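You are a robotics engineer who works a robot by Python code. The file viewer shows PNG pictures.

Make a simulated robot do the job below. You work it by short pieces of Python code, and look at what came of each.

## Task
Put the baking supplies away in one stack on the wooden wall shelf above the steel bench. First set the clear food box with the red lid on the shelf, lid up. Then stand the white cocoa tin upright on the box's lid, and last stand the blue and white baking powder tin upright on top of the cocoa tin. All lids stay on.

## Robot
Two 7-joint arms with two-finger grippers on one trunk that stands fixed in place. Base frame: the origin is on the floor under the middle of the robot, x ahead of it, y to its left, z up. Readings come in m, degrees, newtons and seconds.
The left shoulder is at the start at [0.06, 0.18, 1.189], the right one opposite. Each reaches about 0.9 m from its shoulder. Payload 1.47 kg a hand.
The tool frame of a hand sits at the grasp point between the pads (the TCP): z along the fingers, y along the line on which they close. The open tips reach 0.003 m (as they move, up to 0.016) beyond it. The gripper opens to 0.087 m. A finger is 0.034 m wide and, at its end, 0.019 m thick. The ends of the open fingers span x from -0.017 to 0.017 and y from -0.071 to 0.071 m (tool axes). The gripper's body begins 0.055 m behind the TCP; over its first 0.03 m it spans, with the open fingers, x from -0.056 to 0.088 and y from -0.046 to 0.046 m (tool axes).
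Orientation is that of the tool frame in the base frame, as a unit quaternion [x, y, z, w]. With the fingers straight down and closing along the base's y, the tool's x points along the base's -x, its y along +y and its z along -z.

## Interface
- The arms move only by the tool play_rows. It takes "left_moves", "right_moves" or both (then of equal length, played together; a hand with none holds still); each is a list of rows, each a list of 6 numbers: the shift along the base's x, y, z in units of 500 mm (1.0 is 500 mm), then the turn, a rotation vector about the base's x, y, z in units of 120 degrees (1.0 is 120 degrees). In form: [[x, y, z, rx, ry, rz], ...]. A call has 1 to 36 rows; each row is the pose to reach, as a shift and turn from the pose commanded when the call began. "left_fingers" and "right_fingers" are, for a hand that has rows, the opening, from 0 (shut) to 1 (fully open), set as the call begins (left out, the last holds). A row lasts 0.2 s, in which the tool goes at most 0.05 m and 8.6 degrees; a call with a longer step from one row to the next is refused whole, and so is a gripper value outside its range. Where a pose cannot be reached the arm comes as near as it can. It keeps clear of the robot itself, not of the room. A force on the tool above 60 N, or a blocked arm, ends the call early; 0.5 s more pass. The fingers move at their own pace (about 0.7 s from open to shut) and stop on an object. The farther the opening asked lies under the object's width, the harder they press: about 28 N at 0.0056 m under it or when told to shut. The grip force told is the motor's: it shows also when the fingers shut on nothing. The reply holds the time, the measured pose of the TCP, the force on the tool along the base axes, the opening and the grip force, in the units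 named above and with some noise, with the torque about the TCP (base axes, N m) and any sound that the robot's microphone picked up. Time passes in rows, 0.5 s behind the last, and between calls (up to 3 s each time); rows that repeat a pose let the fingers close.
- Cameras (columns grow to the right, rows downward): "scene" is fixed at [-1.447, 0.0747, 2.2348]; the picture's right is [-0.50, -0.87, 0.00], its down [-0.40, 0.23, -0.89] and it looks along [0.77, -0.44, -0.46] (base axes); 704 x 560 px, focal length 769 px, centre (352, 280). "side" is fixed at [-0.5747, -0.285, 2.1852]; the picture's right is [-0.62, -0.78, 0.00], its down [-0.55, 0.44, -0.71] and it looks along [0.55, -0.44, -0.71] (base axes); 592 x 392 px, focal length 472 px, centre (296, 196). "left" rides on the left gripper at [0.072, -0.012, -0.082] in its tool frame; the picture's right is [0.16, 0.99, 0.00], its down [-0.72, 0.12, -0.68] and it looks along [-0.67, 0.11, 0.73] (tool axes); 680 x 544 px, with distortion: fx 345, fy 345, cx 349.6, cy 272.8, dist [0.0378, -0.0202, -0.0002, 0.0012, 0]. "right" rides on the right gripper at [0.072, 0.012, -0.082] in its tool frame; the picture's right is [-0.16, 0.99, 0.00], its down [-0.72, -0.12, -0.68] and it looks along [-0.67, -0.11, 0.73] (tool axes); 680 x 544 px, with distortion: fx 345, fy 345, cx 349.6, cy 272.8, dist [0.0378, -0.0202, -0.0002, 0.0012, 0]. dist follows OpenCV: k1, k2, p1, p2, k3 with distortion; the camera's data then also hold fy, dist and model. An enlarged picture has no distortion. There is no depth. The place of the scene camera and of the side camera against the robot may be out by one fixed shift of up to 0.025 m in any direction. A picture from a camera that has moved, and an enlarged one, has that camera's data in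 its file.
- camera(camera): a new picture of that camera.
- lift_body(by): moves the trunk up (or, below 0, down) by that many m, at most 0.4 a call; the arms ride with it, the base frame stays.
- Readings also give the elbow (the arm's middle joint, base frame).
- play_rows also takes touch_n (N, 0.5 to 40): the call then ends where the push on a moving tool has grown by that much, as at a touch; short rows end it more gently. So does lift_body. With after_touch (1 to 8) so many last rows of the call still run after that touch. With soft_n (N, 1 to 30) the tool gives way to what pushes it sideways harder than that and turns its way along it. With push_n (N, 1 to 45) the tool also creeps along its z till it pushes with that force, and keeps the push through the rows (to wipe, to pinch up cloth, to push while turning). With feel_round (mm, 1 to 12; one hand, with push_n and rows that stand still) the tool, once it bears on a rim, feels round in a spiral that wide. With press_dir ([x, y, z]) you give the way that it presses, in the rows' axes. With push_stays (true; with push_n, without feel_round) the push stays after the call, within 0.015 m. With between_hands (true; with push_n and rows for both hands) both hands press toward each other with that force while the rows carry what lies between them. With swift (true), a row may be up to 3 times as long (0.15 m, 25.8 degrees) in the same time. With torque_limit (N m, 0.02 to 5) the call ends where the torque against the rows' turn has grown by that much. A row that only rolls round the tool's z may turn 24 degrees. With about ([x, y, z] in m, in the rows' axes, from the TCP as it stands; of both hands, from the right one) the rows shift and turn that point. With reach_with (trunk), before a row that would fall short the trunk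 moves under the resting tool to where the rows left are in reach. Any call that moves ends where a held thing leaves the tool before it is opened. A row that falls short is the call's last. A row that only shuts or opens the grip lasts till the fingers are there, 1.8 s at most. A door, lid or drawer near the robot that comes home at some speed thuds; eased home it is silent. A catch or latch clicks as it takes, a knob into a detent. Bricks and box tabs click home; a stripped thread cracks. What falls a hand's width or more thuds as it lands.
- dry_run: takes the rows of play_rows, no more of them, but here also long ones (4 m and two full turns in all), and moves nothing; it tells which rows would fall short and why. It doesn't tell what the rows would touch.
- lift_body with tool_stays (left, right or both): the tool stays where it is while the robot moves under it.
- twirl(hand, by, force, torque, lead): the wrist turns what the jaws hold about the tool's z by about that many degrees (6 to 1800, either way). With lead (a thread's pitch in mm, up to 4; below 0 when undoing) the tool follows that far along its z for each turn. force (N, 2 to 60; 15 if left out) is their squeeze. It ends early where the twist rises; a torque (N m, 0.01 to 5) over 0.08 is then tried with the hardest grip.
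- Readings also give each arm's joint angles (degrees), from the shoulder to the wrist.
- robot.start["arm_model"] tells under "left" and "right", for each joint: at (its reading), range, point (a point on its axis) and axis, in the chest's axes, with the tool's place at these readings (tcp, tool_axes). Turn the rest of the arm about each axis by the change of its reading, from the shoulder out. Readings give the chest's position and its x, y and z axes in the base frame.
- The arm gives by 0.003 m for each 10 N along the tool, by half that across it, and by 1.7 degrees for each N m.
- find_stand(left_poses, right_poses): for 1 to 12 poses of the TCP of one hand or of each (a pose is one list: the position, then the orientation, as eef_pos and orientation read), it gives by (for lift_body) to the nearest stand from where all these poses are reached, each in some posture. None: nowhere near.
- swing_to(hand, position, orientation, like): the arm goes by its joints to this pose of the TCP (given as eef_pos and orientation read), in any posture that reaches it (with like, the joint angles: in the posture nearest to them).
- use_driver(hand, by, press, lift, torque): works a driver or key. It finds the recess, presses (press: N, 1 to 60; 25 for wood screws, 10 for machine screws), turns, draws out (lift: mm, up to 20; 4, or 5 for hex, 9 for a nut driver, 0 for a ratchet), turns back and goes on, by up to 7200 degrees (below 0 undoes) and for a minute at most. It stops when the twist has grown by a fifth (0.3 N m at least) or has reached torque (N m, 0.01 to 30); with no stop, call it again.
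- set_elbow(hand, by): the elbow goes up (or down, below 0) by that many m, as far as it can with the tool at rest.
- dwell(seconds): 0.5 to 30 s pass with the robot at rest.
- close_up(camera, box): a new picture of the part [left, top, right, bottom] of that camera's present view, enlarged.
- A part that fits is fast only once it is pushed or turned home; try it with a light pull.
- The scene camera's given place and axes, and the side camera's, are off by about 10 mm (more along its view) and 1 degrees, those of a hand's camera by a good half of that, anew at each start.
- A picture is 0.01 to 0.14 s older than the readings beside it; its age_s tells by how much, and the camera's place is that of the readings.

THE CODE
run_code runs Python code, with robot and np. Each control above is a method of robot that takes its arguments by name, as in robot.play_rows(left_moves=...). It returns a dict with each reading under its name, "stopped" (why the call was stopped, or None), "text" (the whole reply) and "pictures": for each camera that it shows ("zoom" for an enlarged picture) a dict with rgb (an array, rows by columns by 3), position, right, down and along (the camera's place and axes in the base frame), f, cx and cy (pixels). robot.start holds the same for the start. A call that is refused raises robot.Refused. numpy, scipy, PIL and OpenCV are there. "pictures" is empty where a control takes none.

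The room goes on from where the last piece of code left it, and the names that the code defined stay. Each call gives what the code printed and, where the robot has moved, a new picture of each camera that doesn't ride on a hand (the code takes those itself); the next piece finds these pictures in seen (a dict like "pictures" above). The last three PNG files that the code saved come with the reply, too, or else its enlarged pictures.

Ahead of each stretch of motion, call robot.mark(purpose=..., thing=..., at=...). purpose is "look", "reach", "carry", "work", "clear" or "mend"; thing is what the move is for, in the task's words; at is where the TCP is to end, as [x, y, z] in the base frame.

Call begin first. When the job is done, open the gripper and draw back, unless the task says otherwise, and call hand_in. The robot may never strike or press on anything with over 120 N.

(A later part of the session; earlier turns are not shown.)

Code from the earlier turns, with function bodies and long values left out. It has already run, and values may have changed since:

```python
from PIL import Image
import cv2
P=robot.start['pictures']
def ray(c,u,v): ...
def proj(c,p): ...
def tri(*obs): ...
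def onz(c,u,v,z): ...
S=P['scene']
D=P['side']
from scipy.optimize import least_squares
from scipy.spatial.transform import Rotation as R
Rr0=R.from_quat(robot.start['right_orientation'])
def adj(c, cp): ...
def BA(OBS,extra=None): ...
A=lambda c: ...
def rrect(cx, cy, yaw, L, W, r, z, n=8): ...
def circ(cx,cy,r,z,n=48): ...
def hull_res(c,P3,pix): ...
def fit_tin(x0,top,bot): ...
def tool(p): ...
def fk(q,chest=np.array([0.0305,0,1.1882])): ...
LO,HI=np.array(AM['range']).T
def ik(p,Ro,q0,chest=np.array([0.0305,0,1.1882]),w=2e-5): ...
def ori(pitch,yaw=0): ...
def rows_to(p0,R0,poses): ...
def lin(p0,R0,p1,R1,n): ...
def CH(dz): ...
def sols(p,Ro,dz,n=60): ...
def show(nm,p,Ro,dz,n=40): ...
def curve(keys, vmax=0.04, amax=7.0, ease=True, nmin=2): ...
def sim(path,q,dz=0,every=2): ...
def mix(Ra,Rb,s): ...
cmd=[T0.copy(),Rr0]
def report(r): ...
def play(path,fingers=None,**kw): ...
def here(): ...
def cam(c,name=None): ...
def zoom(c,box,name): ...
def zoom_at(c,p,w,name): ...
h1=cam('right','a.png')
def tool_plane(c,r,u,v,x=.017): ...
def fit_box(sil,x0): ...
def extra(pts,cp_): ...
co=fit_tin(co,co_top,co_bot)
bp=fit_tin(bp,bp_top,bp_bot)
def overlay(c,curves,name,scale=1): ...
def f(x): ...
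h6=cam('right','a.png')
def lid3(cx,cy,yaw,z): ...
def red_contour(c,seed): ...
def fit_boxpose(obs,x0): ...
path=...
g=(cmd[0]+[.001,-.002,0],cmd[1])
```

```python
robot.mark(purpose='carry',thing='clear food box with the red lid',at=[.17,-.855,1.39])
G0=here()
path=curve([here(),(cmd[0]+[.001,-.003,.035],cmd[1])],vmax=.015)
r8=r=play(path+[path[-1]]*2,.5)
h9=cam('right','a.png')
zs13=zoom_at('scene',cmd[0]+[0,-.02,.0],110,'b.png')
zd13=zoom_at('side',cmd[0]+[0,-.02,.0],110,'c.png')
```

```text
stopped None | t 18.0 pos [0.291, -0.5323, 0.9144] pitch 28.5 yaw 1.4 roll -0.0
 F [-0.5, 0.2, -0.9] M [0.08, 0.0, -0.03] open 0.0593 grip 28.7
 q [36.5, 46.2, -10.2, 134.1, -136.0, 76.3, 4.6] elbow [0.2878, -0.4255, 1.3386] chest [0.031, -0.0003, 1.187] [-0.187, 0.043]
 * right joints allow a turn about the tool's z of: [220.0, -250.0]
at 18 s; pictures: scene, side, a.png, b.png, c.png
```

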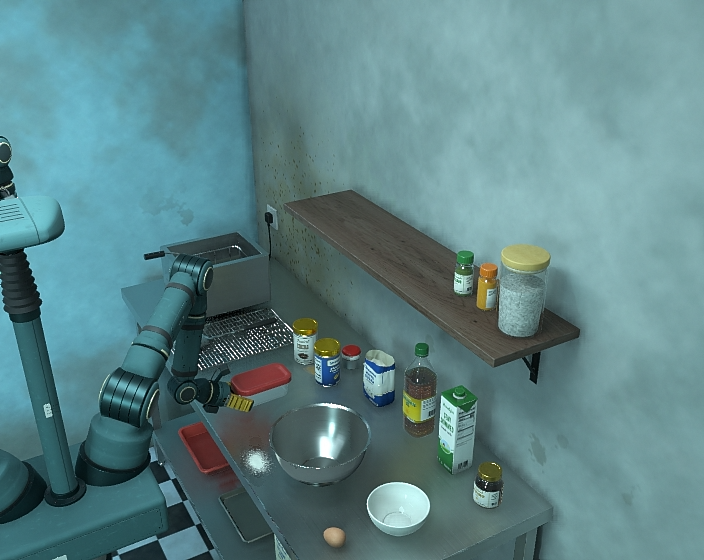

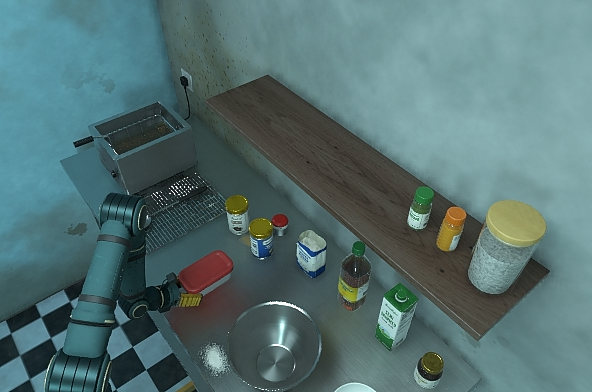

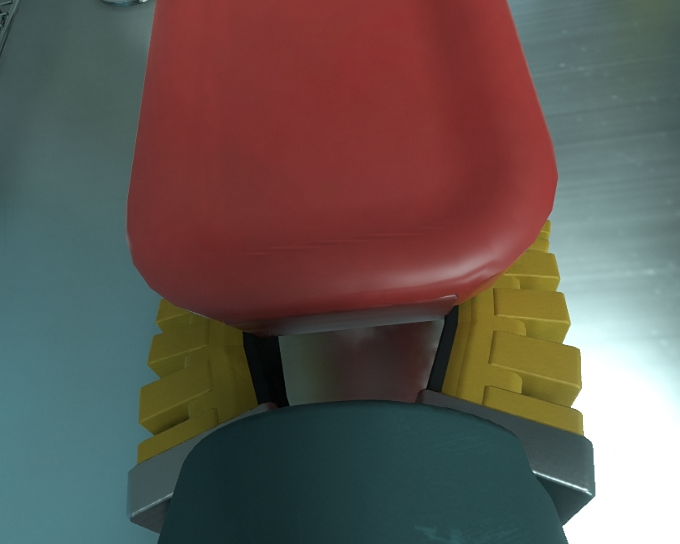

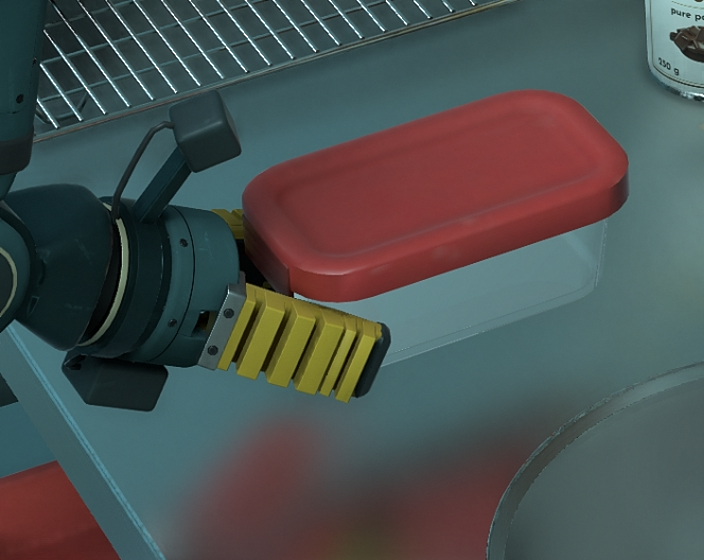

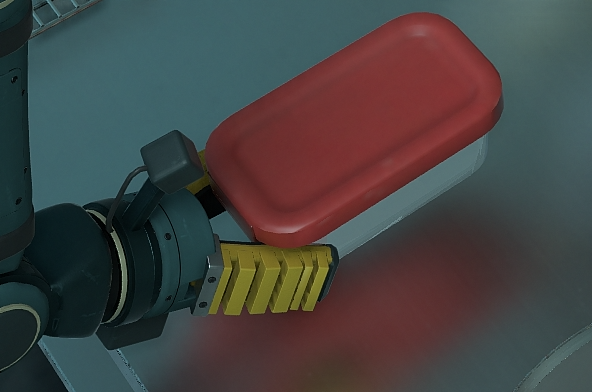

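```python
SX,SY=.16,-.912
Rb=ori(27.8,0.5)
pathA=curve([here(),([.288,-.555,1.10],cmd[1]),([.25,-.60,1.34],Rb),([.215,-.665,1.435],Rb),([.18,-.77,1.44],Rb),([SX,SY+.0615,1.41],Rb)],vmax=.032)
print(len(pathA),robot.dry_run(right_moves=rows_to(*cmd,pathA))['text'])
q=sim(pathA,np.array(r['right_joint angles']))
print('far end clearance:',[(round(p[1]-.148,3),round(p[2],3)) for p,_ in pathA if -.85<p[1]-.148<-.74])
print('--- to cocoa')
pB=curve([pathA[-1],([.18,-.74,1.41],ori(25)),([.30,-.66,1.25],ori(12,8)),([.42,-.68,.98],ori(3,12)),([.455,-.822,.93],ori(3,12))])
q=sim(pB,q,0,3)
print('--- cocoa to shelf')
pC=curve([pB[-1],([.44,-.80,1.0],ori(3,12)),([.32,-.70,1.25],ori(3,10)),([.22,-.72,1.50],ori(3,8)),([SX,SY,1.52],ori(3,8))])
q=sim(pC,q,0,3)
print('--- to bp')
pD=curve([pC[-1],([.16,-.74,1.49],ori(3,8)),([.25,-.66,1.25],ori(3,8)),([.29,-.68,.98],ori(3,8)),([.312,-.824,.93],ori(3,8))])
q=sim(pD,q,0,3)
print('--- bp to shelf')
pE=curve([pD[-1],([.30,-.80,1.0],ori(3,8)),([.24,-.70,1.25],ori(3,8)),([.18,-.74,1.62],ori(3,8)),([SX,SY,1.65],ori(3,8))])
q1=sim(pE,q,0,3)
q1=sim(pE,q,0.04,30)
```

```text
26 every row is in reach
1 [ 0.292 -0.532  0.927] [  36.   44.  -10.  135. -135.   76.    4.] 0.0 elb [ 0.28 -0.42  1.35] wr [ 0.29 -0.36  1.02]
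3 [ 0.291 -0.538  0.979] [  34.   34.  -11.  139. -134.   72.   -2.] 0.0 elb [ 0.25 -0.41  1.4 ] wr [ 0.29 -0.37  1.07]
5 [ 0.29  -0.546  1.042] [  32.   22.  -11.  141. -130.   67.  -11.] 0.0 elb [ 0.2  -0.38  1.46] wr [ 0.29 -0.38  1.13]
7 [ 0.288 -0.556  1.104] [  31.   10.  -11.  141. -125.   62.  -23.] 0.0 elb [ 0.14 -0.35  1.5 ] wr [ 0.28 -0.39  1.19]
9 [ 0.283 -0.565  1.166] [  30.   -1.  -10.  139. -117.   58.  -37.] 0.0 elb [ 0.08 -0.32  1.52] wr [ 0.28 -0.39  1.26]
11 [ 0.274 -0.574  1.228] [  29.  -10.   -8.  136. -108.   56.  -52.] 0.0 elb [ 0.03 -0.3   1.53] wr [ 0.27 -0.4   1.32]
13 [ 0.262 -0.586  1.289] [  29.  -17.   -7.  130. -100.   54.  -67.] 0.0 elb [-0.   -0.27  1.54] wr [ 0.26 -0.42  1.38]
15 [ 0.248 -0.603  1.348] [ 28. -21.  -8. 123. -92.  54. -81.] 0.0 elb [-0.03 -0.26  1.53] wr [ 0.25 -0.43  1.44]
17 [ 0.233 -0.629  1.403] [ 27. -23. -10. 114. -85.  53. -95.] 0.0 elb [-0.04 -0.26  1.53] wr [ 0.23 -0.46  1.49]
19 [ 0.211 -0.675  1.436] [  26.  -21.  -16.  104.  -80.   49. -106.] 0.0 elb [-0.03 -0.27  1.53] wr [ 0.21 -0.5   1.53]
21 [ 0.191 -0.734  1.439] [  26.  -16.  -26.   95.  -73.   41. -114.] 0.0 elb [-0.01 -0.29  1.53] wr [ 0.19 -0.56  1.53]
23 [ 0.173 -0.795  1.436] [  25.   -8.  -38.   84.  -59.   32. -127.] 0.0 elb [ 0.03 -0.32  1.53] wr [ 0.17 -0.62  1.53]
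25 [ 0.162 -0.841  1.415] [  31.    2.  -45.   77.  -36.   24. -144.] 0.0 elb [ 0.08 -0.34  1.52] wr [ 0.16 -0.67  1.5 ]
26 [ 0.16 -0.85  1.41] [  33.    4.  -45.   76.  -30.   22. -148.] 0.0 elb [ 0.09 -0.35  1.51] wr [ 0.16 -0.68  1.5 ]
far end clearance: [(np.float64(-0.741), np.float64(1.319)), (np.float64(-0.751), np.float64(1.348)), (np.float64(-0.763), np.float64(1.376)), (np.float64(-0.777), np.float64(1.403)), (np.float64(-0.796), np.float64(1.426)), (np.float64(-0.823), np.float64(1.436))]
--- to cocoa
1 [ 0.161 -0.837  1.41 ] [  31.    1.  -44.   79.  -40.   23. -140.] 0.0 elb [ 0.07 -0.34  1.52] wr [ 0.16 -0.67  1.5 ]
4 [ 0.183 -0.735  1.409] [  35.  -16.  -22.  102.  -84.   35. -102.] 0.0 elb [-0.   -0.28  1.54] wr [ 0.18 -0.56  1.49]
7 [ 0.248 -0.677  1.332] [  32.  -14.  -17.  121. -119.   43.  -62.] 0.0 elb [ 0.01 -0.29  1.53] wr [ 0.23 -0.49  1.39]
10 [ 0.31  -0.66   1.233] [  30.    2.  -18.  128. -140.   57.  -33.] 0.0 elb [ 0.1  -0.34  1.52] wr [ 0.28 -0.47  1.27]
13 [ 0.358 -0.664  1.124] [  33.   24.  -17.  123. -147.   71.  -16.] 0.0 elb [ 0.2  -0.39  1.45] wr [ 0.32 -0.48  1.15]
16 [ 0.403 -0.673  1.014] [  36.   45.  -16.  111. -147.   79.   -8.] 0.0 elb [ 0.28 -0.42  1.35] wr [ 0.36 -0.49  1.03]
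19 [ 0.443 -0.745  0.944] [  41.   59.  -16.   87. -148.   70.  -11.] 0.0 elb [ 0.3  -0.45  1.26] wr [ 0.4  -0.56  0.95]
22 [ 0.455 -0.822  0.93 ] [  47.   66.  -16.   66. -148.   58.  -14.] 0.0 elb [ 0.29 -0.46  1.2 ] wr [ 0.42 -0.63  0.94]
--- cocoa to shelf
1 [ 0.453 -0.818  0.942] [  46.   64.  -16.   69. -148.   58.  -14.] 0.0 elb [ 0.29 -0.46  1.22] wr [ 0.41 -0.63  0.95]
4 [ 0.428 -0.785  1.036] [  42.   47.  -17.   90. -150.   62.  -13.] 0.0 elb [ 0.27 -0.45  1.33] wr [ 0.39 -0.6   1.05]
7 [ 0.382 -0.736  1.131] [  37.   29.  -18.  109. -151.   65.  -16.] 0.0 elb [ 0.22 -0.41  1.42] wr [ 0.34 -0.55  1.14]
10 [ 0.33  -0.701  1.228] [  34.   10.  -19.  121. -150.   62.  -24.] 0.0 elb [ 0.14 -0.36  1.5 ] wr [ 0.3  -0.51  1.24]
13 [ 0.289 -0.702  1.336] [  34.   -6.  -18.  120. -144.   50.  -39.] 0.0 elb [ 0.05 -0.31  1.53] wr [ 0.26 -0.51  1.35]
16 [ 0.252 -0.709  1.445] [  36.  -16.  -14.  110. -129.   39.  -61.] 0.0 elb [ 0.   -0.28  1.54] wr [ 0.22 -0.52  1.46]
19 [ 0.196 -0.762  1.512] [  40.  -15.  -20.   96. -118.   23.  -75.] 0.0 elb [ 0.01 -0.28  1.54] wr [ 0.17 -0.57  1.52]
22 [ 0.168 -0.874  1.52 ] [ 47.   3. -33.  71. -97.   2. -85.] 0.0001 elb [ 0.08 -0.35  1.51] wr [ 0.14 -0.68  1.53]
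24 [ 0.16  -0.912  1.52 ] [  40.   14.  -56.   60. -109.   -9.  -59.] 0.0 elb [ 0.12 -0.39  1.48] wr [ 0.13 -0.72  1.53]
--- to bp
1 [ 0.16  -0.899  1.52 ] [  37.   10.  -53.   64. -110.   -6.  -63.] 0.0 elb [ 0.11 -0.37  1.49] wr [ 0.13 -0.71  1.53]
4 [ 0.16  -0.797  1.509] [  33.  -13.  -33.   91. -123.   16.  -70.] 0.0 elb [ 0.01 -0.29  1.53] wr [ 0.13 -0.61  1.52]
7 [ 0.173 -0.707  1.449] [  30.  -25.  -25.  115. -134.   35.  -63.] 0.0 elb [-0.05 -0.25  1.53] wr [ 0.15 -0.52  1.46]
10 [ 0.217 -0.672  1.349] [  24.  -19.  -28.  129. -146.   51.  -45.] 0.0 elb [-0.02 -0.28  1.53] wr [ 0.19 -0.48  1.36]
13 [ 0.252 -0.66   1.24 ] [  24.   -1.  -32.  135. -154.   65.  -23.] 0.0 elb [ 0.08 -0.33  1.52] wr [ 0.23 -0.47  1.25]
16 [ 0.269 -0.663  1.126] [  30.   22.  -31.  133. -156.   77.   -4.] 0.0 elb [ 0.19 -0.39  1.46] wr [ 0.24 -0.47  1.14]
19 [ 0.283 -0.673  1.012] [  37.   43.  -27.  124. -152.   84.    6.] 0.0 elb [ 0.27 -0.43  1.36] wr [ 0.26 -0.48  1.02]
22 [ 0.303 -0.749  0.942] [  44.   56.  -26.  103. -153.   76.    6.] 0.0 elb [ 0.28 -0.46  1.28] wr [ 0.28 -0.56  0.95]
25 [ 0.312 -0.824  0.93 ] [  49.   61.  -27.   86. -154.   65.    4.] 0.0 elb [ 0.27 -0.48  1.24] wr [ 0.29 -0.63  0.94]
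--- bp to shelf
1 [ 0.31  -0.82   0.942] [  48.   58.  -27.   88. -154.   65.    4.] 0.0 elb [ 0.27 -0.48  1.25] wr [ 0.28 -0.63  0.95]
4 [ 0.292 -0.783  1.039] [  42.   42.  -30.  106. -158.   67.    3.] 0.0 elb [ 0.25 -0.45  1.35] wr [ 0.26 -0.59  1.05]
7 [ 0.266 -0.73   1.142] [  36.   22.  -32.  123. -160.   67.   -4.] 0.0 elb [ 0.19 -0.4   1.45] wr [ 0.24 -0.54  1.15]
10 [ 0.239 -0.7    1.253] [  31.   -0.  -31.  129. -158.   59.  -21.] 0.0 elb [ 0.08 -0.34  1.52] wr [ 0.21 -0.51  1.26]
13 [ 0.221 -0.703  1.37 ] [  32.  -15.  -24.  122. -146.   44.  -44.] 0.0 elb [-0.   -0.28  1.53] wr [ 0.19 -0.51  1.38]
16 [ 0.205 -0.712  1.488] [  37.  -21.  -16.  107. -123.   32.  -71.] 0.0 elb [-0.02 -0.25  1.54] wr [ 0.18 -0.52  1.5 ]
19 [ 0.185 -0.732  1.603] [  34.  -19.  -17.   85.  -88.   28. -111.] 0.0 elb [-0.02 -0.26  1.54] wr [ 0.16 -0.54  1.61]
22 [ 0.166 -0.833  1.645] [  34.    1.  -42.   52.  -17.   21. -168.] 0.0001 elb [ 0.08 -0.34  1.52] wr [ 0.14 -0.64  1.66]
24 [ 0.161 -0.899  1.65 ] [  88.   25.   52.   13.  -54.   39. -172.] 0.0071 elb [ 0.1  -0.45  1.43] wr [ 0.13 -0.7   1.65]
25 [ 0.16  -0.912  1.65 ] [  88.   26.   57.   12.  -59.   37. -172.] 0.0153 elb [ 0.1  -0.46  1.43] wr [ 0.13 -0.71  1.64]
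1 [ 0.31  -0.82   0.942] [  50.   64.  -26.   83. -153.   66.    4.] 0.0 elb [ 0.27 -0.48  1.26] wr [ 0.28 -0.63  0.95]
25 [ 0.16  -0.912  1.65 ] [  87.   19.   18.   29.  -22.   27. -172.] 0.0 elb [ 0.08 -0.43  1.49] wr [ 0.13 -0.72  1.66]
at 18 s; pictures: scene, side
```

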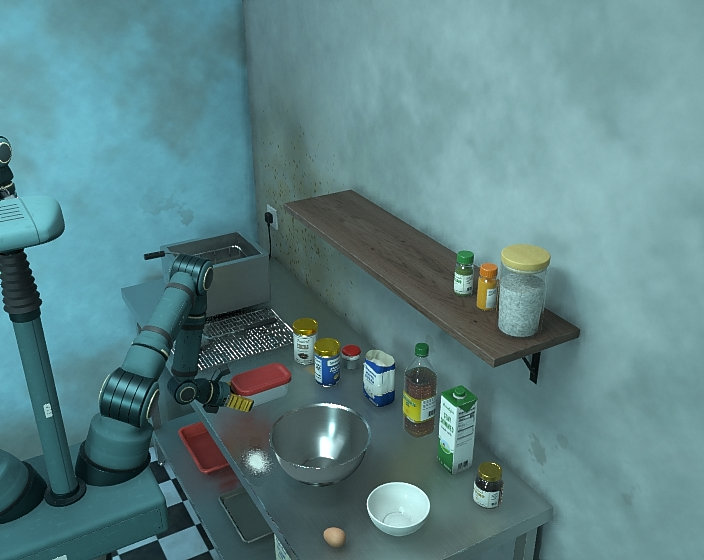

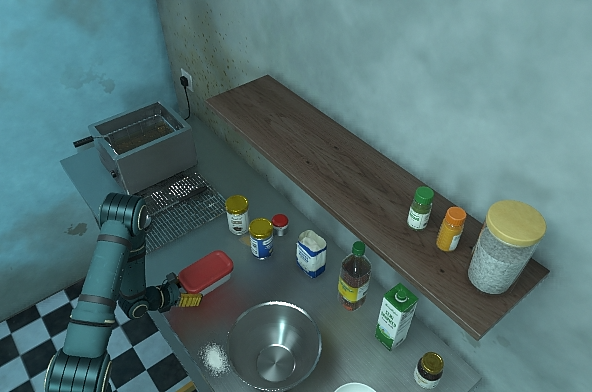

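```python
def simq(path,q,dz):
    Q=[];E=[]
    for p,Ro in path:
        q,e=ik(p,Ro,q,CH(dz));Q.append(q);E.append(e)
    return np.array(Q),np.array(E)
qb=np.array([49,61,-27,86,-154,65,4.])
for sx in (.04,.09,.14):
  for yaw in (0,-12,-24):
    pE=curve([(np.array([.312,-.824,.93]),ori(2,0)),([.30,-.80,1.0],ori(2,0)),([.24,-.70,1.25],ori(2,yaw/2)),([sx-.15*np.sin(np.radians(yaw))+.02,-.75,1.61],ori(2,yaw)),([sx,-.91,1.645],ori(2,yaw))])
    Q,E=simq(pE,qb,.04)
    print(sx,yaw,Q[-1].round(0),'min j6',Q[:,5].min().round(0),'margin',np.minimum(Q-LO,HI-Q).min(0).round(0),'maxstep',np.abs(np.diff(Q,axis=0)).max().round(0),E.max().round(4))
```

```text
0.04 0 [ -49.  -26.  -91.   39.  -77.   31. -151.] min j6 15.0 margin [80. 53. 56. 19. 16. 43. 21.] maxstep 34.0 0.0
0.04 -12 [  72.   15.  -27.   37.  -16.   23. -156.] min j6 19.0 margin [57. 53. 99. 21. 19. 43. 16.] maxstep 37.0 0.0001
0.04 -24 [  72.   22.  -26.   24.  -36.   37. -138.] min j6 33.0 margin [ 57.  53. 107.  22.  19.  42.  34.] maxstep 21.0 0.0
0.09 0 [  82.   13.   -6.   39.   -8.   20. -172.] min j6 13.0 margin [ 47.  53. 100.  19.  16.  43.   0.] maxstep 56.0 0.0001
0.09 -12 [  67.   17.  -25.   34.  -31.   28. -145.] min j6 25.0 margin [ 62.  53. 108.  21.  19.  43.  27.] maxstep 26.0 0.0
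0.09 -24 [  71.   28.  -18.   12.  -43.   45. -138.] min j6 40.0 margin [ 58.  53. 113.  10.  19.  42.  34.] maxstep 17.0 0.0016
0.14 0 [  68.   16.  -18.   36.  -16.   22. -162.] min j6 17.0 margin [ 61.  53. 110.  19.  16.  43.  10.] maxstep 34.0 0.0
0.14 -12 [  64.   21.  -20.   27.  -40.   34. -140.] min j6 31.0 margin [ 65.  53. 114.  21.  19.  43.  32.] maxstep 20.0 0.0
0.14 -24 [  65.   29.  -16.   12.  -53.   47. -133.] min j6 47.0 margin [ 64.  53. 119.  10.  19.  42.  39.] maxstep 21.0 0.009
at 18 s; pictures: none, as the robot has not moved
```

```python
SX,SY=.10,-.912
Rb=ori(27.8,0.0)
pathA=curve([here(),([.288,-.555,1.10],cmd[1]),([.24,-.585,1.33],Rb),([.195,-.645,1.435],Rb),([.135,-.76,1.44],Rb),([SX,SY+.0615,1.408],Rb)],vmax=.032)
d=robot.dry_run(right_moves=rows_to(*cmd,pathA))['text']; print(len(pathA),d)
Q,E=simq(pathA,np.array(r['right_joint angles']),0); print(Q[-3:].round(0),np.minimum(Q-LO,HI-Q).min(0).round(0))
if 'every row' in d:
    robot.mark(purpose='carry',thing='clear food box with the red lid',at=[SX,SY+.0615,1.389])
    r9=r=play(pathA)
    h10=cam('right','a.png')
    zs14=zoom_at('scene',cmd[0]+[0,-.03,.0],130,'b.png')
    zd14=zoom_at('side',cmd[0]+[0,-.03,.0],170,'c.png')
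```

```text
27 every row is in reach
[[  10.   -9.  -61.   83.  -50.   26. -138.]
 [  -7.   -7.  -80.   80.  -46.   24. -142.]
 [ -17.   -9.  -90.   78.  -49.   25. -141.]] [93. 57. 57.  6. 29. 39. 30.]
stopped stopped in row 13 (right hand): the held thing left the tool; the commanded pose is now the measured one | t 21.1 pos [0.2538, -0.5757, 1.2804] pitch 27.9 yaw 0.4 roll -0.0
 F [-0.1, 0.0, 0.4] M [0.0, -0.03, 0.0] open 0.0448 grip 4.4
 q [28.8, -18.2, -7.0, 133.1, -100.4, 55.1, -65.1] elbow [-0.0124, -0.2736, 1.5351] chest [0.0313, -0.0005, 1.1866] [-0.187, 0.043]
 * right joints allow a turn about the tool's z of: [240.0, -100.0]
 * heard: thud
 * stopped in row 13 (right hand): the held thing left the tool; the commanded pose is now the measured one
at 22 s; pictures: scene, side, a.png, b.png, c.png
```

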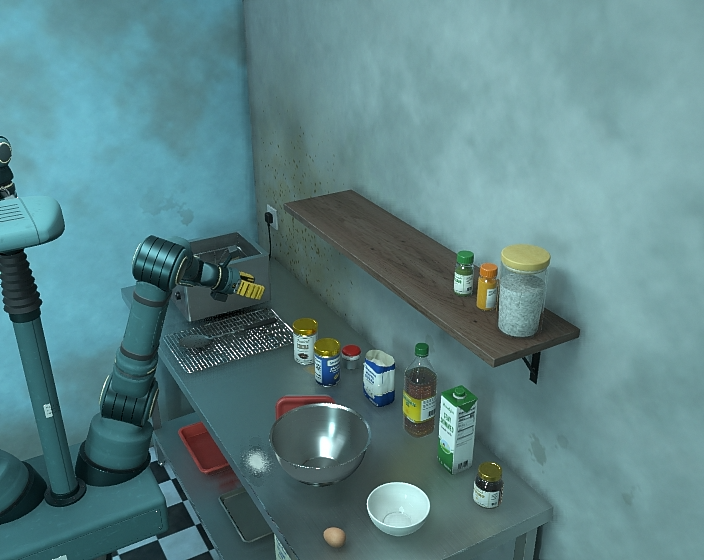

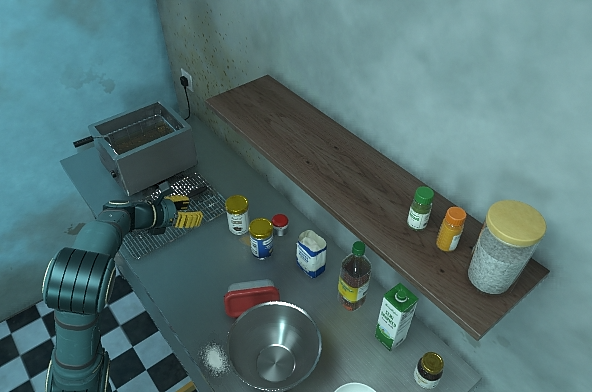

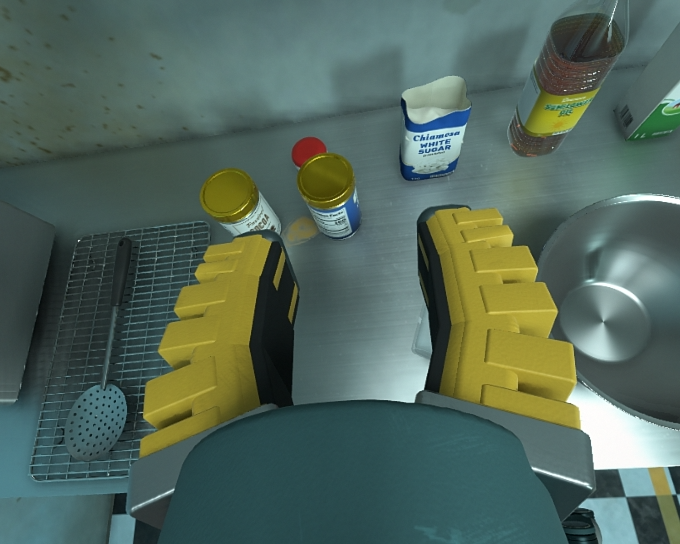

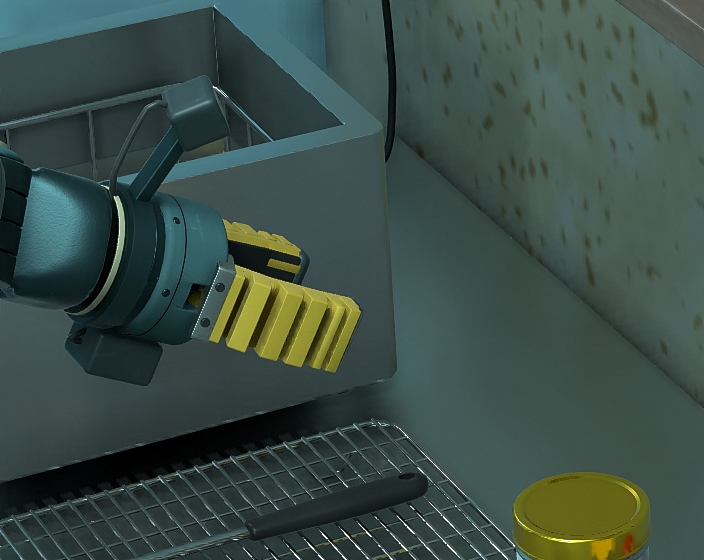

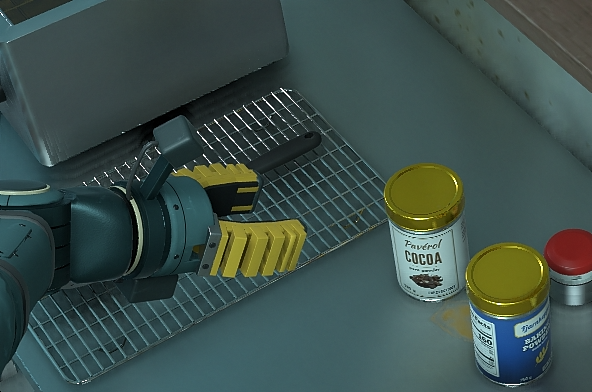

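```python
zs15=zoom('scene',[255,370,355,450],'a.png')
zd15=zoom('side',[205,265,305,331],'b.png')
S2=cam('scene');D2=cam('side')
d1=np.abs(S2['rgb'].astype(int)-S['rgb']).sum(2).clip(0,255).astype(np.uint8)
d2=np.abs(D2['rgb'].astype(int)-D['rgb']).sum(2).clip(0,255).astype(np.uint8)
im=np.zeros((560,704+592),np.uint8);im[:,:704]=d1;im[:392,704:]=d2;Image.fromarray(im).save('c.png')
```

```text
at 22 s; pictures: a.png, b.png, c.png
```

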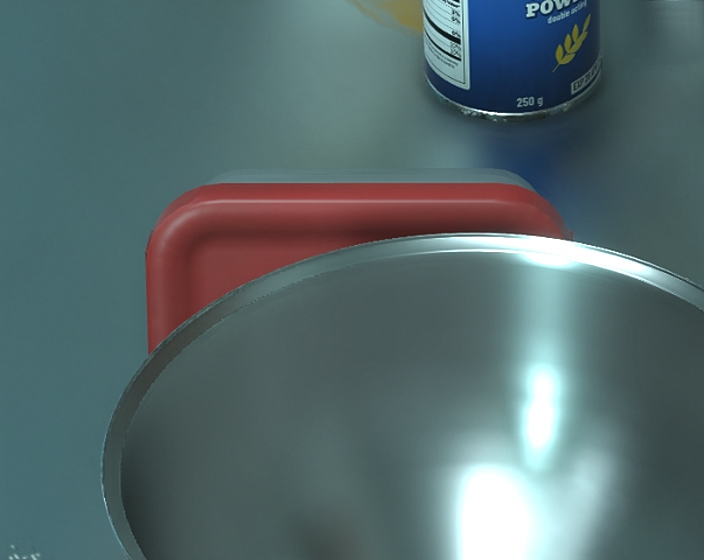

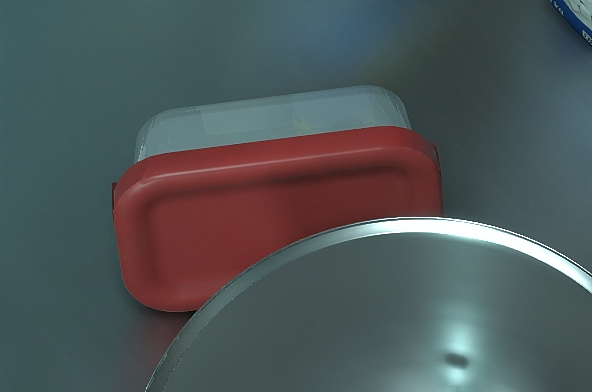

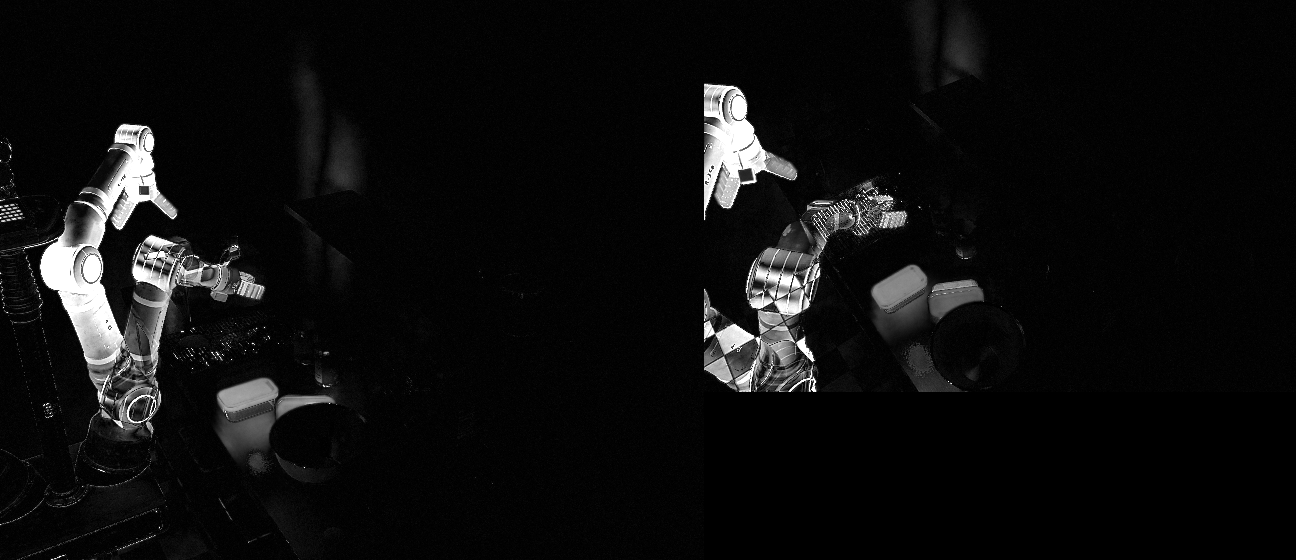

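```python
BL,BW,BR,BH=.169,.0968,.0266,.066
LID=np.vstack([rrect(0,0,0,BL-.004,BW-.004,BR-.002,BH),rrect(0,0,0,BL,BW,BR,BH-.002),rrect(0,0,0,BL,BW,BR,BH-.0168)])
BOT=rrect(0,0,0,BL-.0246,BW-.0246,.0213,0)
TAB=np.array([[sx*.0245,sy*.0862,z] for sy in(1,-1) for sx,z in ((1,.061),(-1,.061),(-1,.040),(1,.040))])
def side_pose(x):
    Rb=R.from_euler('z',x[3])*R.from_euler('y',-x[4]); return np.array(x[:3]),Rb
lo=[(zs15,[(147,340),(147,260),(158,220),(185,193),(215,183),(350,183),(500,183),(540,197),(562,222)]),(zd15,[(120,178),(140,160),(165,153),(280,139),(385,126),(415,130),(440,170),(443,210),(115,235),(123,280),(140,303),(170,312)])]
bo=[(zs15,[(235,170),(350,169),(495,170),(520,177)]),(zd15,[(145,122),(170,108),(270,96),(365,85),(390,90),(404,106)])]
def f(x):
    t,Rb=side_pose(x); L=Rb.apply(LID)+t; B=Rb.apply(BOT)+t
    return np.concatenate([hull_res(A(c),L,p) for c,p in lo]+[hull_res(A(c),B,p) for c,p in bo]+[[(L[:,2].min()-.857)/.001,(B[:,2].min()-.857)/.001]])
s=least_squares(f,[.19,-.68,.89,np.radians(-30),np.radians(77)],x_scale=.01); print(s.x[:3].round(4),np.degrees(s.x[3:]).round(1),s.fun.round(1))
bt,bR=side_pose(s.x)
W=lambda P:bR.apply(P)+bt
print('near end: lid edge',W([0,BL/2,BH]).round(4),'bottom edge',W([0,BL/2-.0123,0]).round(4))
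overlay(zd15,[W(LID[:32]),W(LID[64:]),W(BOT),W(TAB[:4]),W(TAB[4:])],'a.png')
overlay(h10,[W(LID[:32]),W(LID[64:]),W(BOT),W(TAB[:4]),W(TAB[4:])],'b.png')
rim=[(zs15,[(101,460),(150,353),(290,264),(460,233),(600,245),(700,283)]),(zd15,[(148,388),(200,305),(300,240),(410,216),(520,232),(590,272)]),(h10,[(540,262),(575,212),(650,194),(590,385),(670,424)]),(S,[(320,484),(371,444)])]
def f(x): return np.concatenate([hull_res(A(c),circ(*x),p)*769/c['f'] for c,p in rim])
s=least_squares(f,[-0.03,-.62,.13,.96],x_scale=.01,loss='soft_l1'); bowl=s.x; print('bowl',s.x.round(3),s.fun.round(1))
z=zoom('side',[218,275,288,321],'c.png')
```

```text
[ 0.1819 -0.687   0.8906] [-30.3  74.9] [ 3.4  1.3 -0.4 -1.2  0.7  0.6  0.7 -2.4 -2.7 -1.6 -0.5  0.2  0.3  0.8  2.   3.3  2.7  1.1  0.  -0.5  0.4 -0.2 -0.2 -0.9 -0.1 -0.2  0.9  0.7  0.6  1.   1.5
 -0.4 -1.3]
near end: lid edge [ 0.1695 -0.5819  0.9077] bottom edge [ 0.2183 -0.6246  0.8906]
bowl [-0.05  -0.609  0.129  0.983] [ 1.   0.4 -0.  -0.2  0.1  0.2  0.2  0.9  0.3  0.4  1.2  0.8 -3.1  0.8 -1.5  0.7 -0.8 16.9  2.7]
at 22 s; pictures: a.png, b.png, c.png
```

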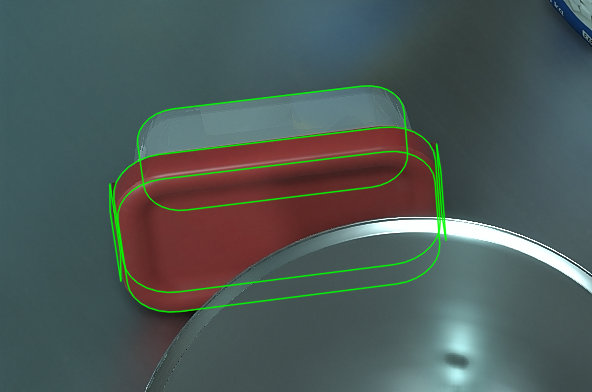

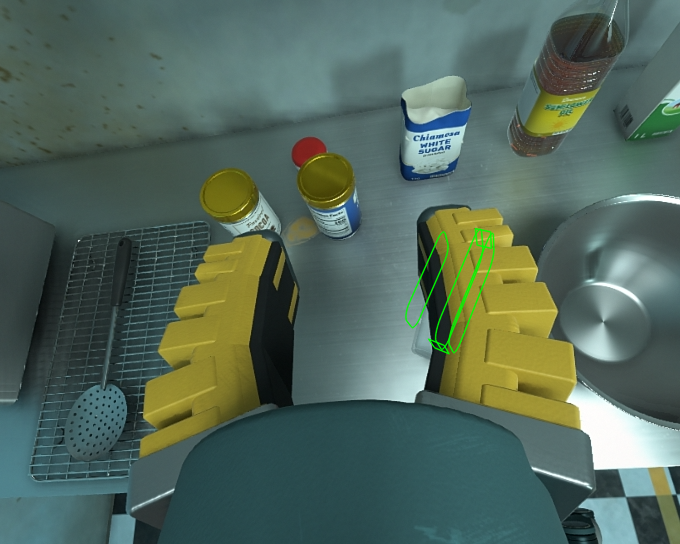

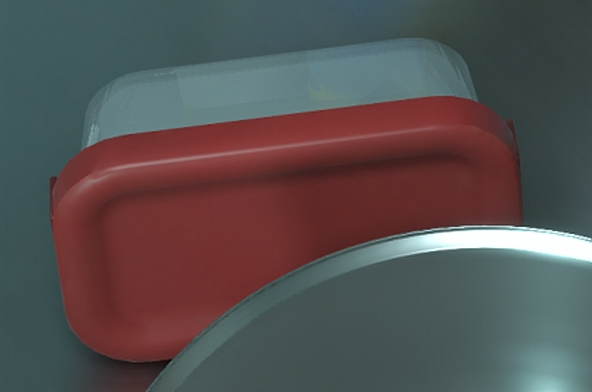

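```python
# hand camera in the tool frame (nominal mount + fitted correction)
def toolcam(c,rr=None):
    o=dict(c); M=Rr0.inv()
    o['position']=np.array([.072,.012,-.082])
    for k in('right','down','along'): o[k]=M.apply(P['right'][k])
    o['cam']='right'; return o
def tp(c,u,v,x=.015):
    o,d=ray(A(toolcam(c)),u,v);return (o+d*(x-o[0])/d[0])[1:].round(4)
h11=cam('right'); 
def crop(c,b,s=3): return cv2.resize(c['rgb'][b[1]:b[3],b[0]:b[2]],None,fx=s,fy=s,interpolation=cv2.INTER_CUBIC)
Image.fromarray(np.hstack([crop(c,[400,195,520,405]) for c in (h1,h6,h11)])).save('a.png')
for nm,c,ps in [('.087',P['right'],[(440,383),(476,319),(515,256),(537,222)]),('.066',h1,[(431,387),(452,330),(460,267),(465,215)]),('.053',h6,[(427,388),(441,325),(436,262),(436,222)]),('.045',h11,[(424,389),(433,325),(419,262),(417,222)])]:
    q=np.array([tp(c,*p) for p in ps]); d=np.diff(q,axis=0); print(nm,q.tolist(),np.degrees(np.arctan2(d[:,0],d[:,1])).round(0))
z=zoom('right',[380,180,620,400],'b.png')
z=zoom('right',[120,210,330,420],'c.png')
```

```text
.087 [[0.0187, -0.0532], [0.0291, -0.039], [0.0435, -0.0206], [0.0535, -0.0081]] [36. 38. 39.]
.066 [[0.0169, -0.0538], [0.0235, -0.0413], [0.0297, -0.0223], [0.0363, -0.0004]] [28. 18. 17.]
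.053 [[0.0161, -0.054], [0.0216, -0.0397], [0.0243, -0.0194], [0.0276, -0.002]] [21.  8. 11.]
.045 [[0.0155, -0.0541], [0.0199, -0.0395], [0.0201, -0.0186], [0.0222, -0.0007]] [17.  1.  7.]
at 22 s; pictures: a.png, b.png, c.png
```

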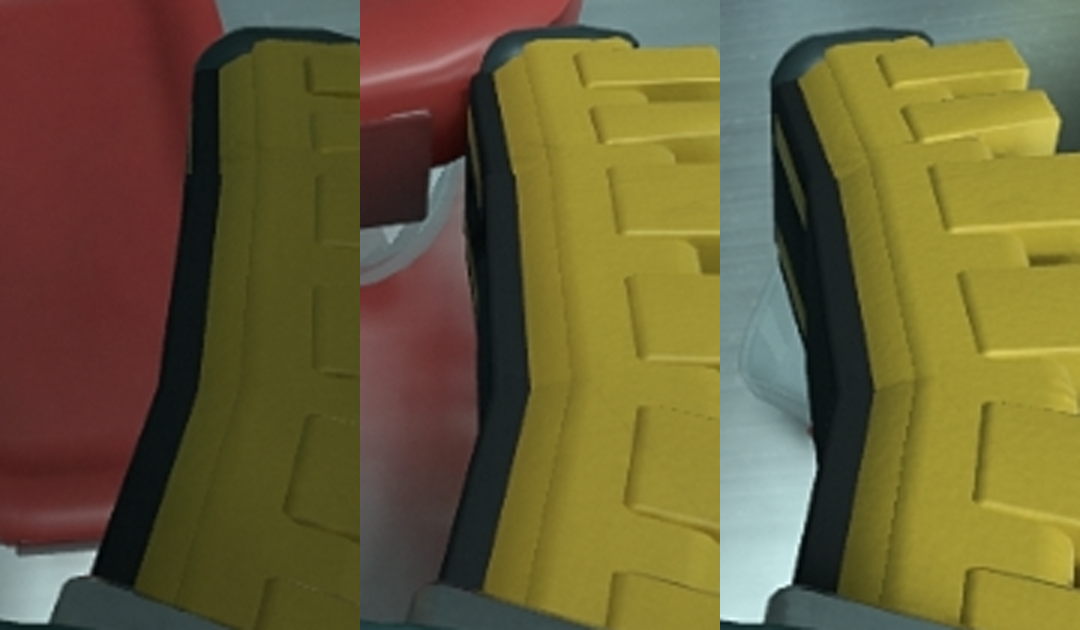

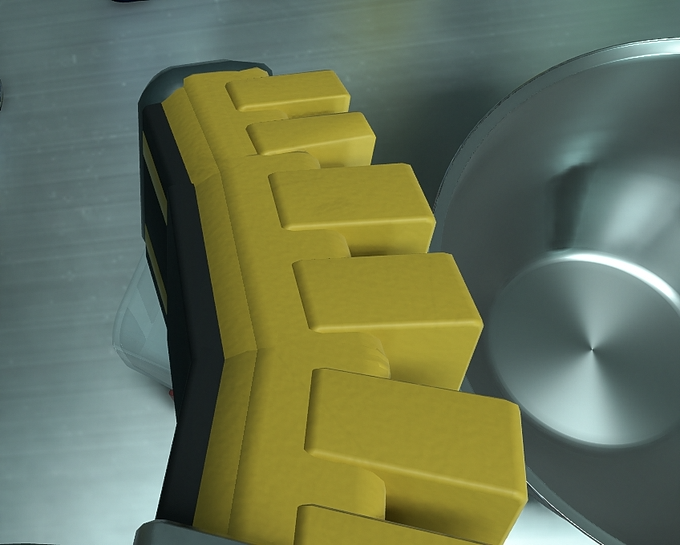

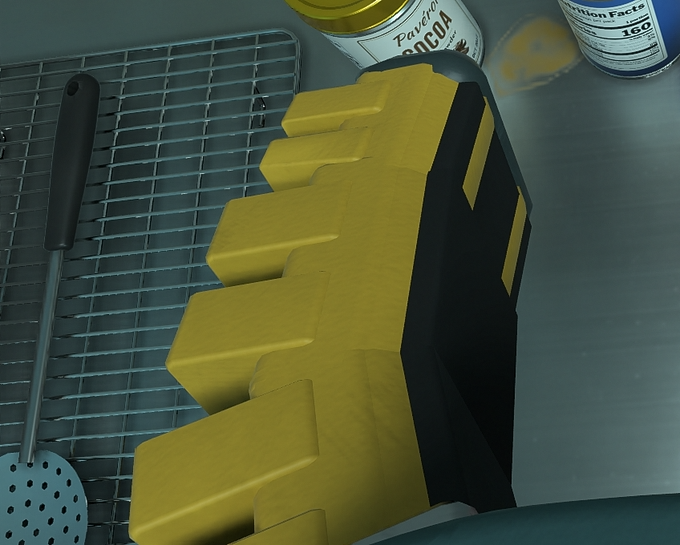

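```python
zr12=z
overlay(h11,[W(LID[:32]),W(BOT),circ(co[0],co[1],co[2],co[3]),circ(co[0],co[1],co[4],co[5]),circ(bp[0],bp[1],bp[2],bp[3]),circ(bp[0],bp[1],bp[4],bp[5]),circ(*bowl)],'a.png')
zd16=zoom('side',[205,265,305,331],'b.png')
zr13=zoom('right',[390,290,470,380],'c.png')
print(h11['position'],h10['position'])
```

```text
[ 0.2414 -0.5352  1.3838] [ 0.2415 -0.5356  1.3838]
at 22 s; pictures: a.png, b.png, c.png
```

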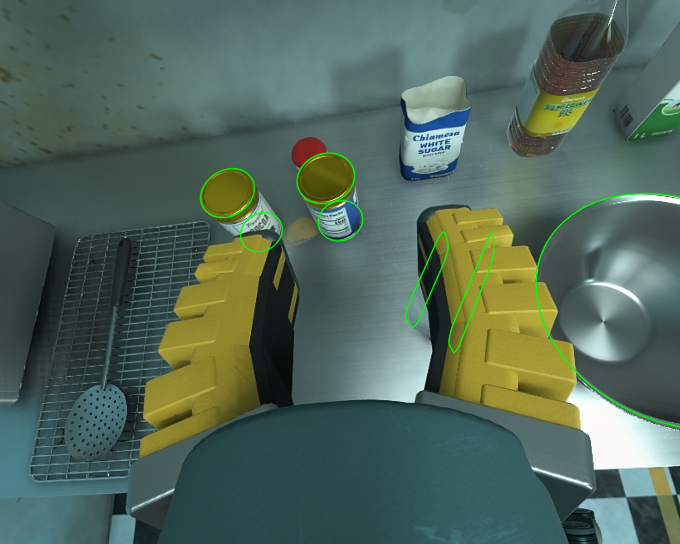

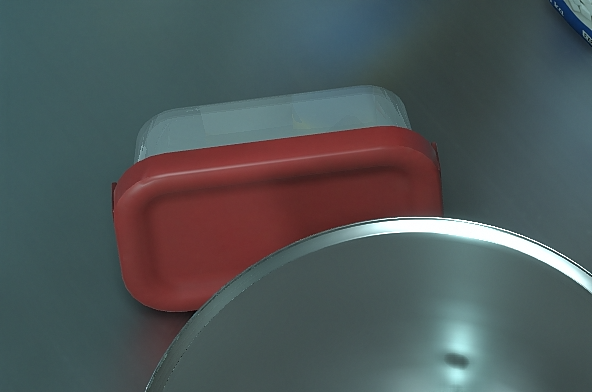

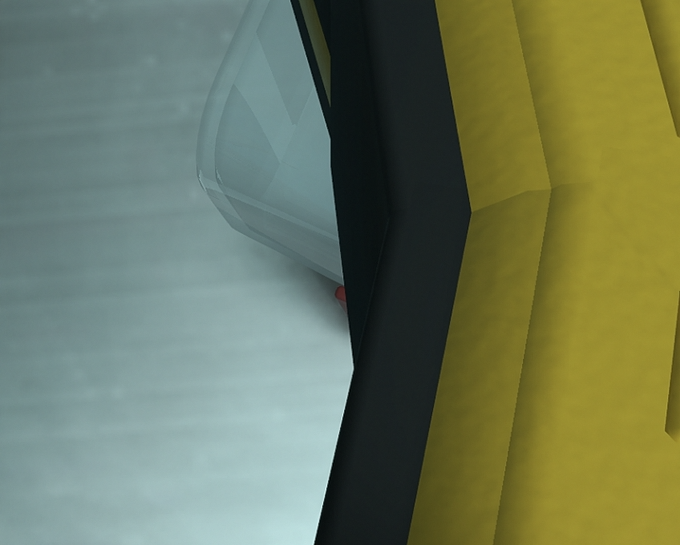

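```python
for nm,c,ps in [('.066',h1,[(137,585),(197,388),(219,175),(220,68)]),('.053',h6,[(124,592),(169,390),(155,175),(135,72)]),('.045',h11,[(118,595),(154,390),(118,178),(80,76)])]:
    q=np.array([tp(c,400+p[0]/3,195+p[1]/3,.0125) for p in ps]); d=np.diff(q,axis=0); print(nm,q.tolist(),np.degrees(np.arctan2(d[:,0],d[:,1])).round(0),np.linalg.norm(d,axis=1).round(4))
def grasp_in_box(phi,tau,depth):
    R0=R.from_matrix(np.array([[1,0,0],[0,0,1],[0,-1,0]],float).T)
    Rg=R0*R.from_euler('y',-phi,degrees=True)*R.from_euler('x',-tau,degrees=True)
    return np.array([0.003,BL/2-depth,BH/2]),Rg
pg,Rg=grasp_in_box(20,4,.02)
print('tool z in box',Rg.apply([0,0,1]).round(2))
Gp,GR=W(pg),bR*Rg
print(Gp.round(4),GR.as_matrix().T.round(2))
corn=np.array([[-.056,y,-.057] for y in(-.03,.03)]+[[-.017,y,0] for y in(-.075,.075)])
print((GR.apply(corn)+Gp).round(3))
pre=Gp-GR.apply([0,0,.07])
pM=curve([here(),(pre+[.03,0.02,.10],mix(cmd[1],GR,.8)),(pre,GR),(Gp,GR)])
q=sim(pM,np.array(r['right_joint angles']),0,2)
fin=(np.array([SX,-.86,1.366])+pg,Rg)
pN=curve([(Gp,GR),(Gp+[.04,0.0,.06],GR),([.28,-.58,1.05],Rg),([.22,-.60,1.36],Rg),([.17,-.66,1.45],Rg),(fin[0]+[0,0,.02],Rg)])
q=sim(pN,q,0,2)
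```

```text
.066 [[0.0197, -0.0533], [0.0273, -0.0383], [0.035, -0.0149], [0.0393, 0.0012]] [27. 18. 15.] [0.0168 0.0246 0.0167]
.053 [[0.0188, -0.0537], [0.0253, -0.0382], [0.0296, -0.0139], [0.0312, 0.0024]] [23. 10.  6.] [0.0168 0.0247 0.0164]
.045 [[0.0184, -0.0539], [0.0242, -0.0381], [0.0264, -0.0137], [0.0257, 0.003]] [20.  5. -2.] [0.0168 0.0245 0.0167]
tool z in box [-0.34 -0.94  0.07]
[ 0.1876 -0.6156  0.9021] [[ 0.04 -0.42  0.91]
 [-0.79  0.54  0.28]
 [-0.61 -0.73 -0.31]]
[[ 0.244 -0.567  0.861]
 [ 0.196 -0.534  0.877]
 [ 0.246 -0.649  0.865]
 [ 0.127 -0.568  0.908]]
1 [ 0.255 -0.572  1.268] [  29.  -16.   -7.  134. -101.   57.  -62.] 0.0 elb [ 0.   -0.28  1.54] wr [ 0.26 -0.4   1.36]
3 [ 0.258 -0.556  1.203] [  29.   -4.   -6.  137. -102.   68.  -48.] 0.0 elb [ 0.07 -0.31  1.53] wr [ 0.29 -0.39  1.29]
5 [ 0.26  -0.547  1.124] [  29.   12.   -6.  136. -100.   76.  -34.] 0.0 elb [ 0.16 -0.35  1.49] wr [ 0.32 -0.38  1.2 ]
7 [ 0.26  -0.545  1.044] [ 31.  29.  -7. 130. -96.  80. -25.] 0.0 elb [ 0.24 -0.39  1.43] wr [ 0.35 -0.39  1.11]
9 [ 0.25  -0.551  0.966] [ 34.  43.  -9. 122. -93.  80. -19.] 0.0 elb [ 0.29 -0.41  1.36] wr [ 0.36 -0.41  1.03]
11 [ 0.212 -0.585  0.909] [ 41.  51. -12. 116. -98.  77. -16.] 0.0 elb [ 0.29 -0.44  1.31] wr [ 0.33 -0.44  0.97]
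13 [ 0.188 -0.616  0.902] [  44.   52.  -14.  114. -102.   74.  -17.] 0.0 elb [ 0.28 -0.45  1.3 ] wr [ 0.3  -0.48  0.96]
1 [ 0.195 -0.616  0.913] [  43.   50.  -14.  114. -101.   74.  -18.] 0.0 elb [ 0.28 -0.45  1.31] wr [ 0.31 -0.48  0.97]
3 [ 0.231 -0.615  0.967] [ 39.  43. -12. 115. -96.  76. -27.] 0.0 elb [ 0.27 -0.43  1.35] wr [ 0.35 -0.47  1.03]
5 [ 0.251 -0.61   0.993] [ 36.  43. -13. 114. -95.  82. -40.] 0.0 elb [ 0.28 -0.42  1.36] wr [ 0.37 -0.46  1.04]
7 [ 0.261 -0.603  1.002] [ 33.  44. -14. 114. -96.  86. -51.] 0.0 elb [ 0.29 -0.41  1.35] wr [ 0.37 -0.45  1.03]
9 [ 0.267 -0.597  1.008] [ 31.  46. -16. 116. -98.  90. -61.] 0.0 elb [ 0.3  -0.4   1.35] wr [ 0.37 -0.44  1.02]
11 [ 0.273 -0.591  1.015] [  29.   47.  -17.  118. -101.   92.  -71.] 0.0 elb [ 0.31 -0.4   1.35] wr [ 0.37 -0.42  1.01]
13 [ 0.277 -0.585  1.024] [  26.   47.  -20.  121. -104.   94.  -81.] 0.0 elb [ 0.31 -0.39  1.35] wr [ 0.36 -0.41  1.01]
15 [ 0.28 -0.58  1.06] [  23.   42.  -22.  126. -108.   95.  -92.] 0.0 elb [ 0.3  -0.38  1.38] wr [ 0.35 -0.4   1.05]
17 [ 0.269 -0.583  1.137] [  19.   28.  -24.  131. -111.   95. -101.] 0.0 elb [ 0.25 -0.36  1.45] wr [ 0.33 -0.4   1.12]
19 [ 0.255 -0.587  1.214] [  16.   14.  -25.  134. -114.   95. -113.] 0.0 elb [ 0.17 -0.34  1.5 ] wr [ 0.32 -0.41  1.2 ]
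21 [ 0.239 -0.592  1.291] [  14.   -0.  -23.  133. -117.   95. -128.] 0.0 elb [ 0.09 -0.33  1.52] wr [ 0.3  -0.41  1.28]
23 [ 0.218 -0.601  1.366] [  14.  -12.  -21.  129. -119.   93. -143.] 0.0 elb [ 0.02 -0.31  1.53] wr [ 0.28 -0.42  1.35]
25 [ 0.19  -0.632  1.431] [  15.  -19.  -21.  122. -122.   86. -155.] 0.0 elb [-0.02 -0.29  1.53] wr [ 0.26 -0.45  1.42]
27 [ 0.15  -0.693  1.449] [  17.  -19.  -29.  114. -125.   74. -157.] 0.0 elb [-0.03 -0.29  1.52] wr [ 0.22 -0.51  1.44]
29 [ 0.117 -0.762  1.434] [  20.  -12.  -40.  106. -129.   60. -149.] 0.0 elb [ 0.01 -0.31  1.53] wr [ 0.18 -0.58  1.42]
31 [ 0.103 -0.795  1.419] [  22.   -6.  -46.  102. -131.   53. -142.] 0.0 elb [ 0.04 -0.32  1.52] wr [ 0.17 -0.62  1.41]
at 22 s; pictures: none, as the robot has not moved
```

```python
pg,Rg=grasp_in_box(23,4,.017); pg[0]=.005
Gp,GR=W(pg),bR*Rg
pre=Gp-GR.apply([0,0,.05])
pM=curve([here(),(pre+[.035,0.025,.10],mix(cmd[1],GR,.85)),(pre,GR)])
d=robot.dry_run(right_moves=rows_to(*cmd,pM+[(Gp,GR)]))['text']; print(len(pM),d)
robot.mark(purpose='mend',thing='clear food box with the red lid',at=list(Gp.round(3)))
r10=r=play(pM,1.0)
h12=cam('right','a.png')
zs16=zoom_at('scene',cmd[0]+[0,-.03,.0],130,'b.png')
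zd17=zoom_at('side',cmd[0]+[0,-.03,.0],140,'c.png')
```

```text
12 every row is in reach
stopped None | t 24.5 pos [0.2206, -0.578, 0.9211] pitch 21.0 yaw -40.6 roll 16.6
 F [0.2, -0.4, 0.0] M [-0.01, 0.03, 0.0] open 0.0868 grip 0.2
 q [39.2, 48.1, -11.2, 117.4, -95.5, 74.5, -19.0] elbow [0.2846, -0.4332, 1.3256] chest [0.0311, -0.0002, 1.1866] [-0.187, 0.043]
 * right joints allow a turn about the tool's z of: [190.0, -150.0]
at 25 s; pictures: scene, side, a.png, b.png, c.png
```

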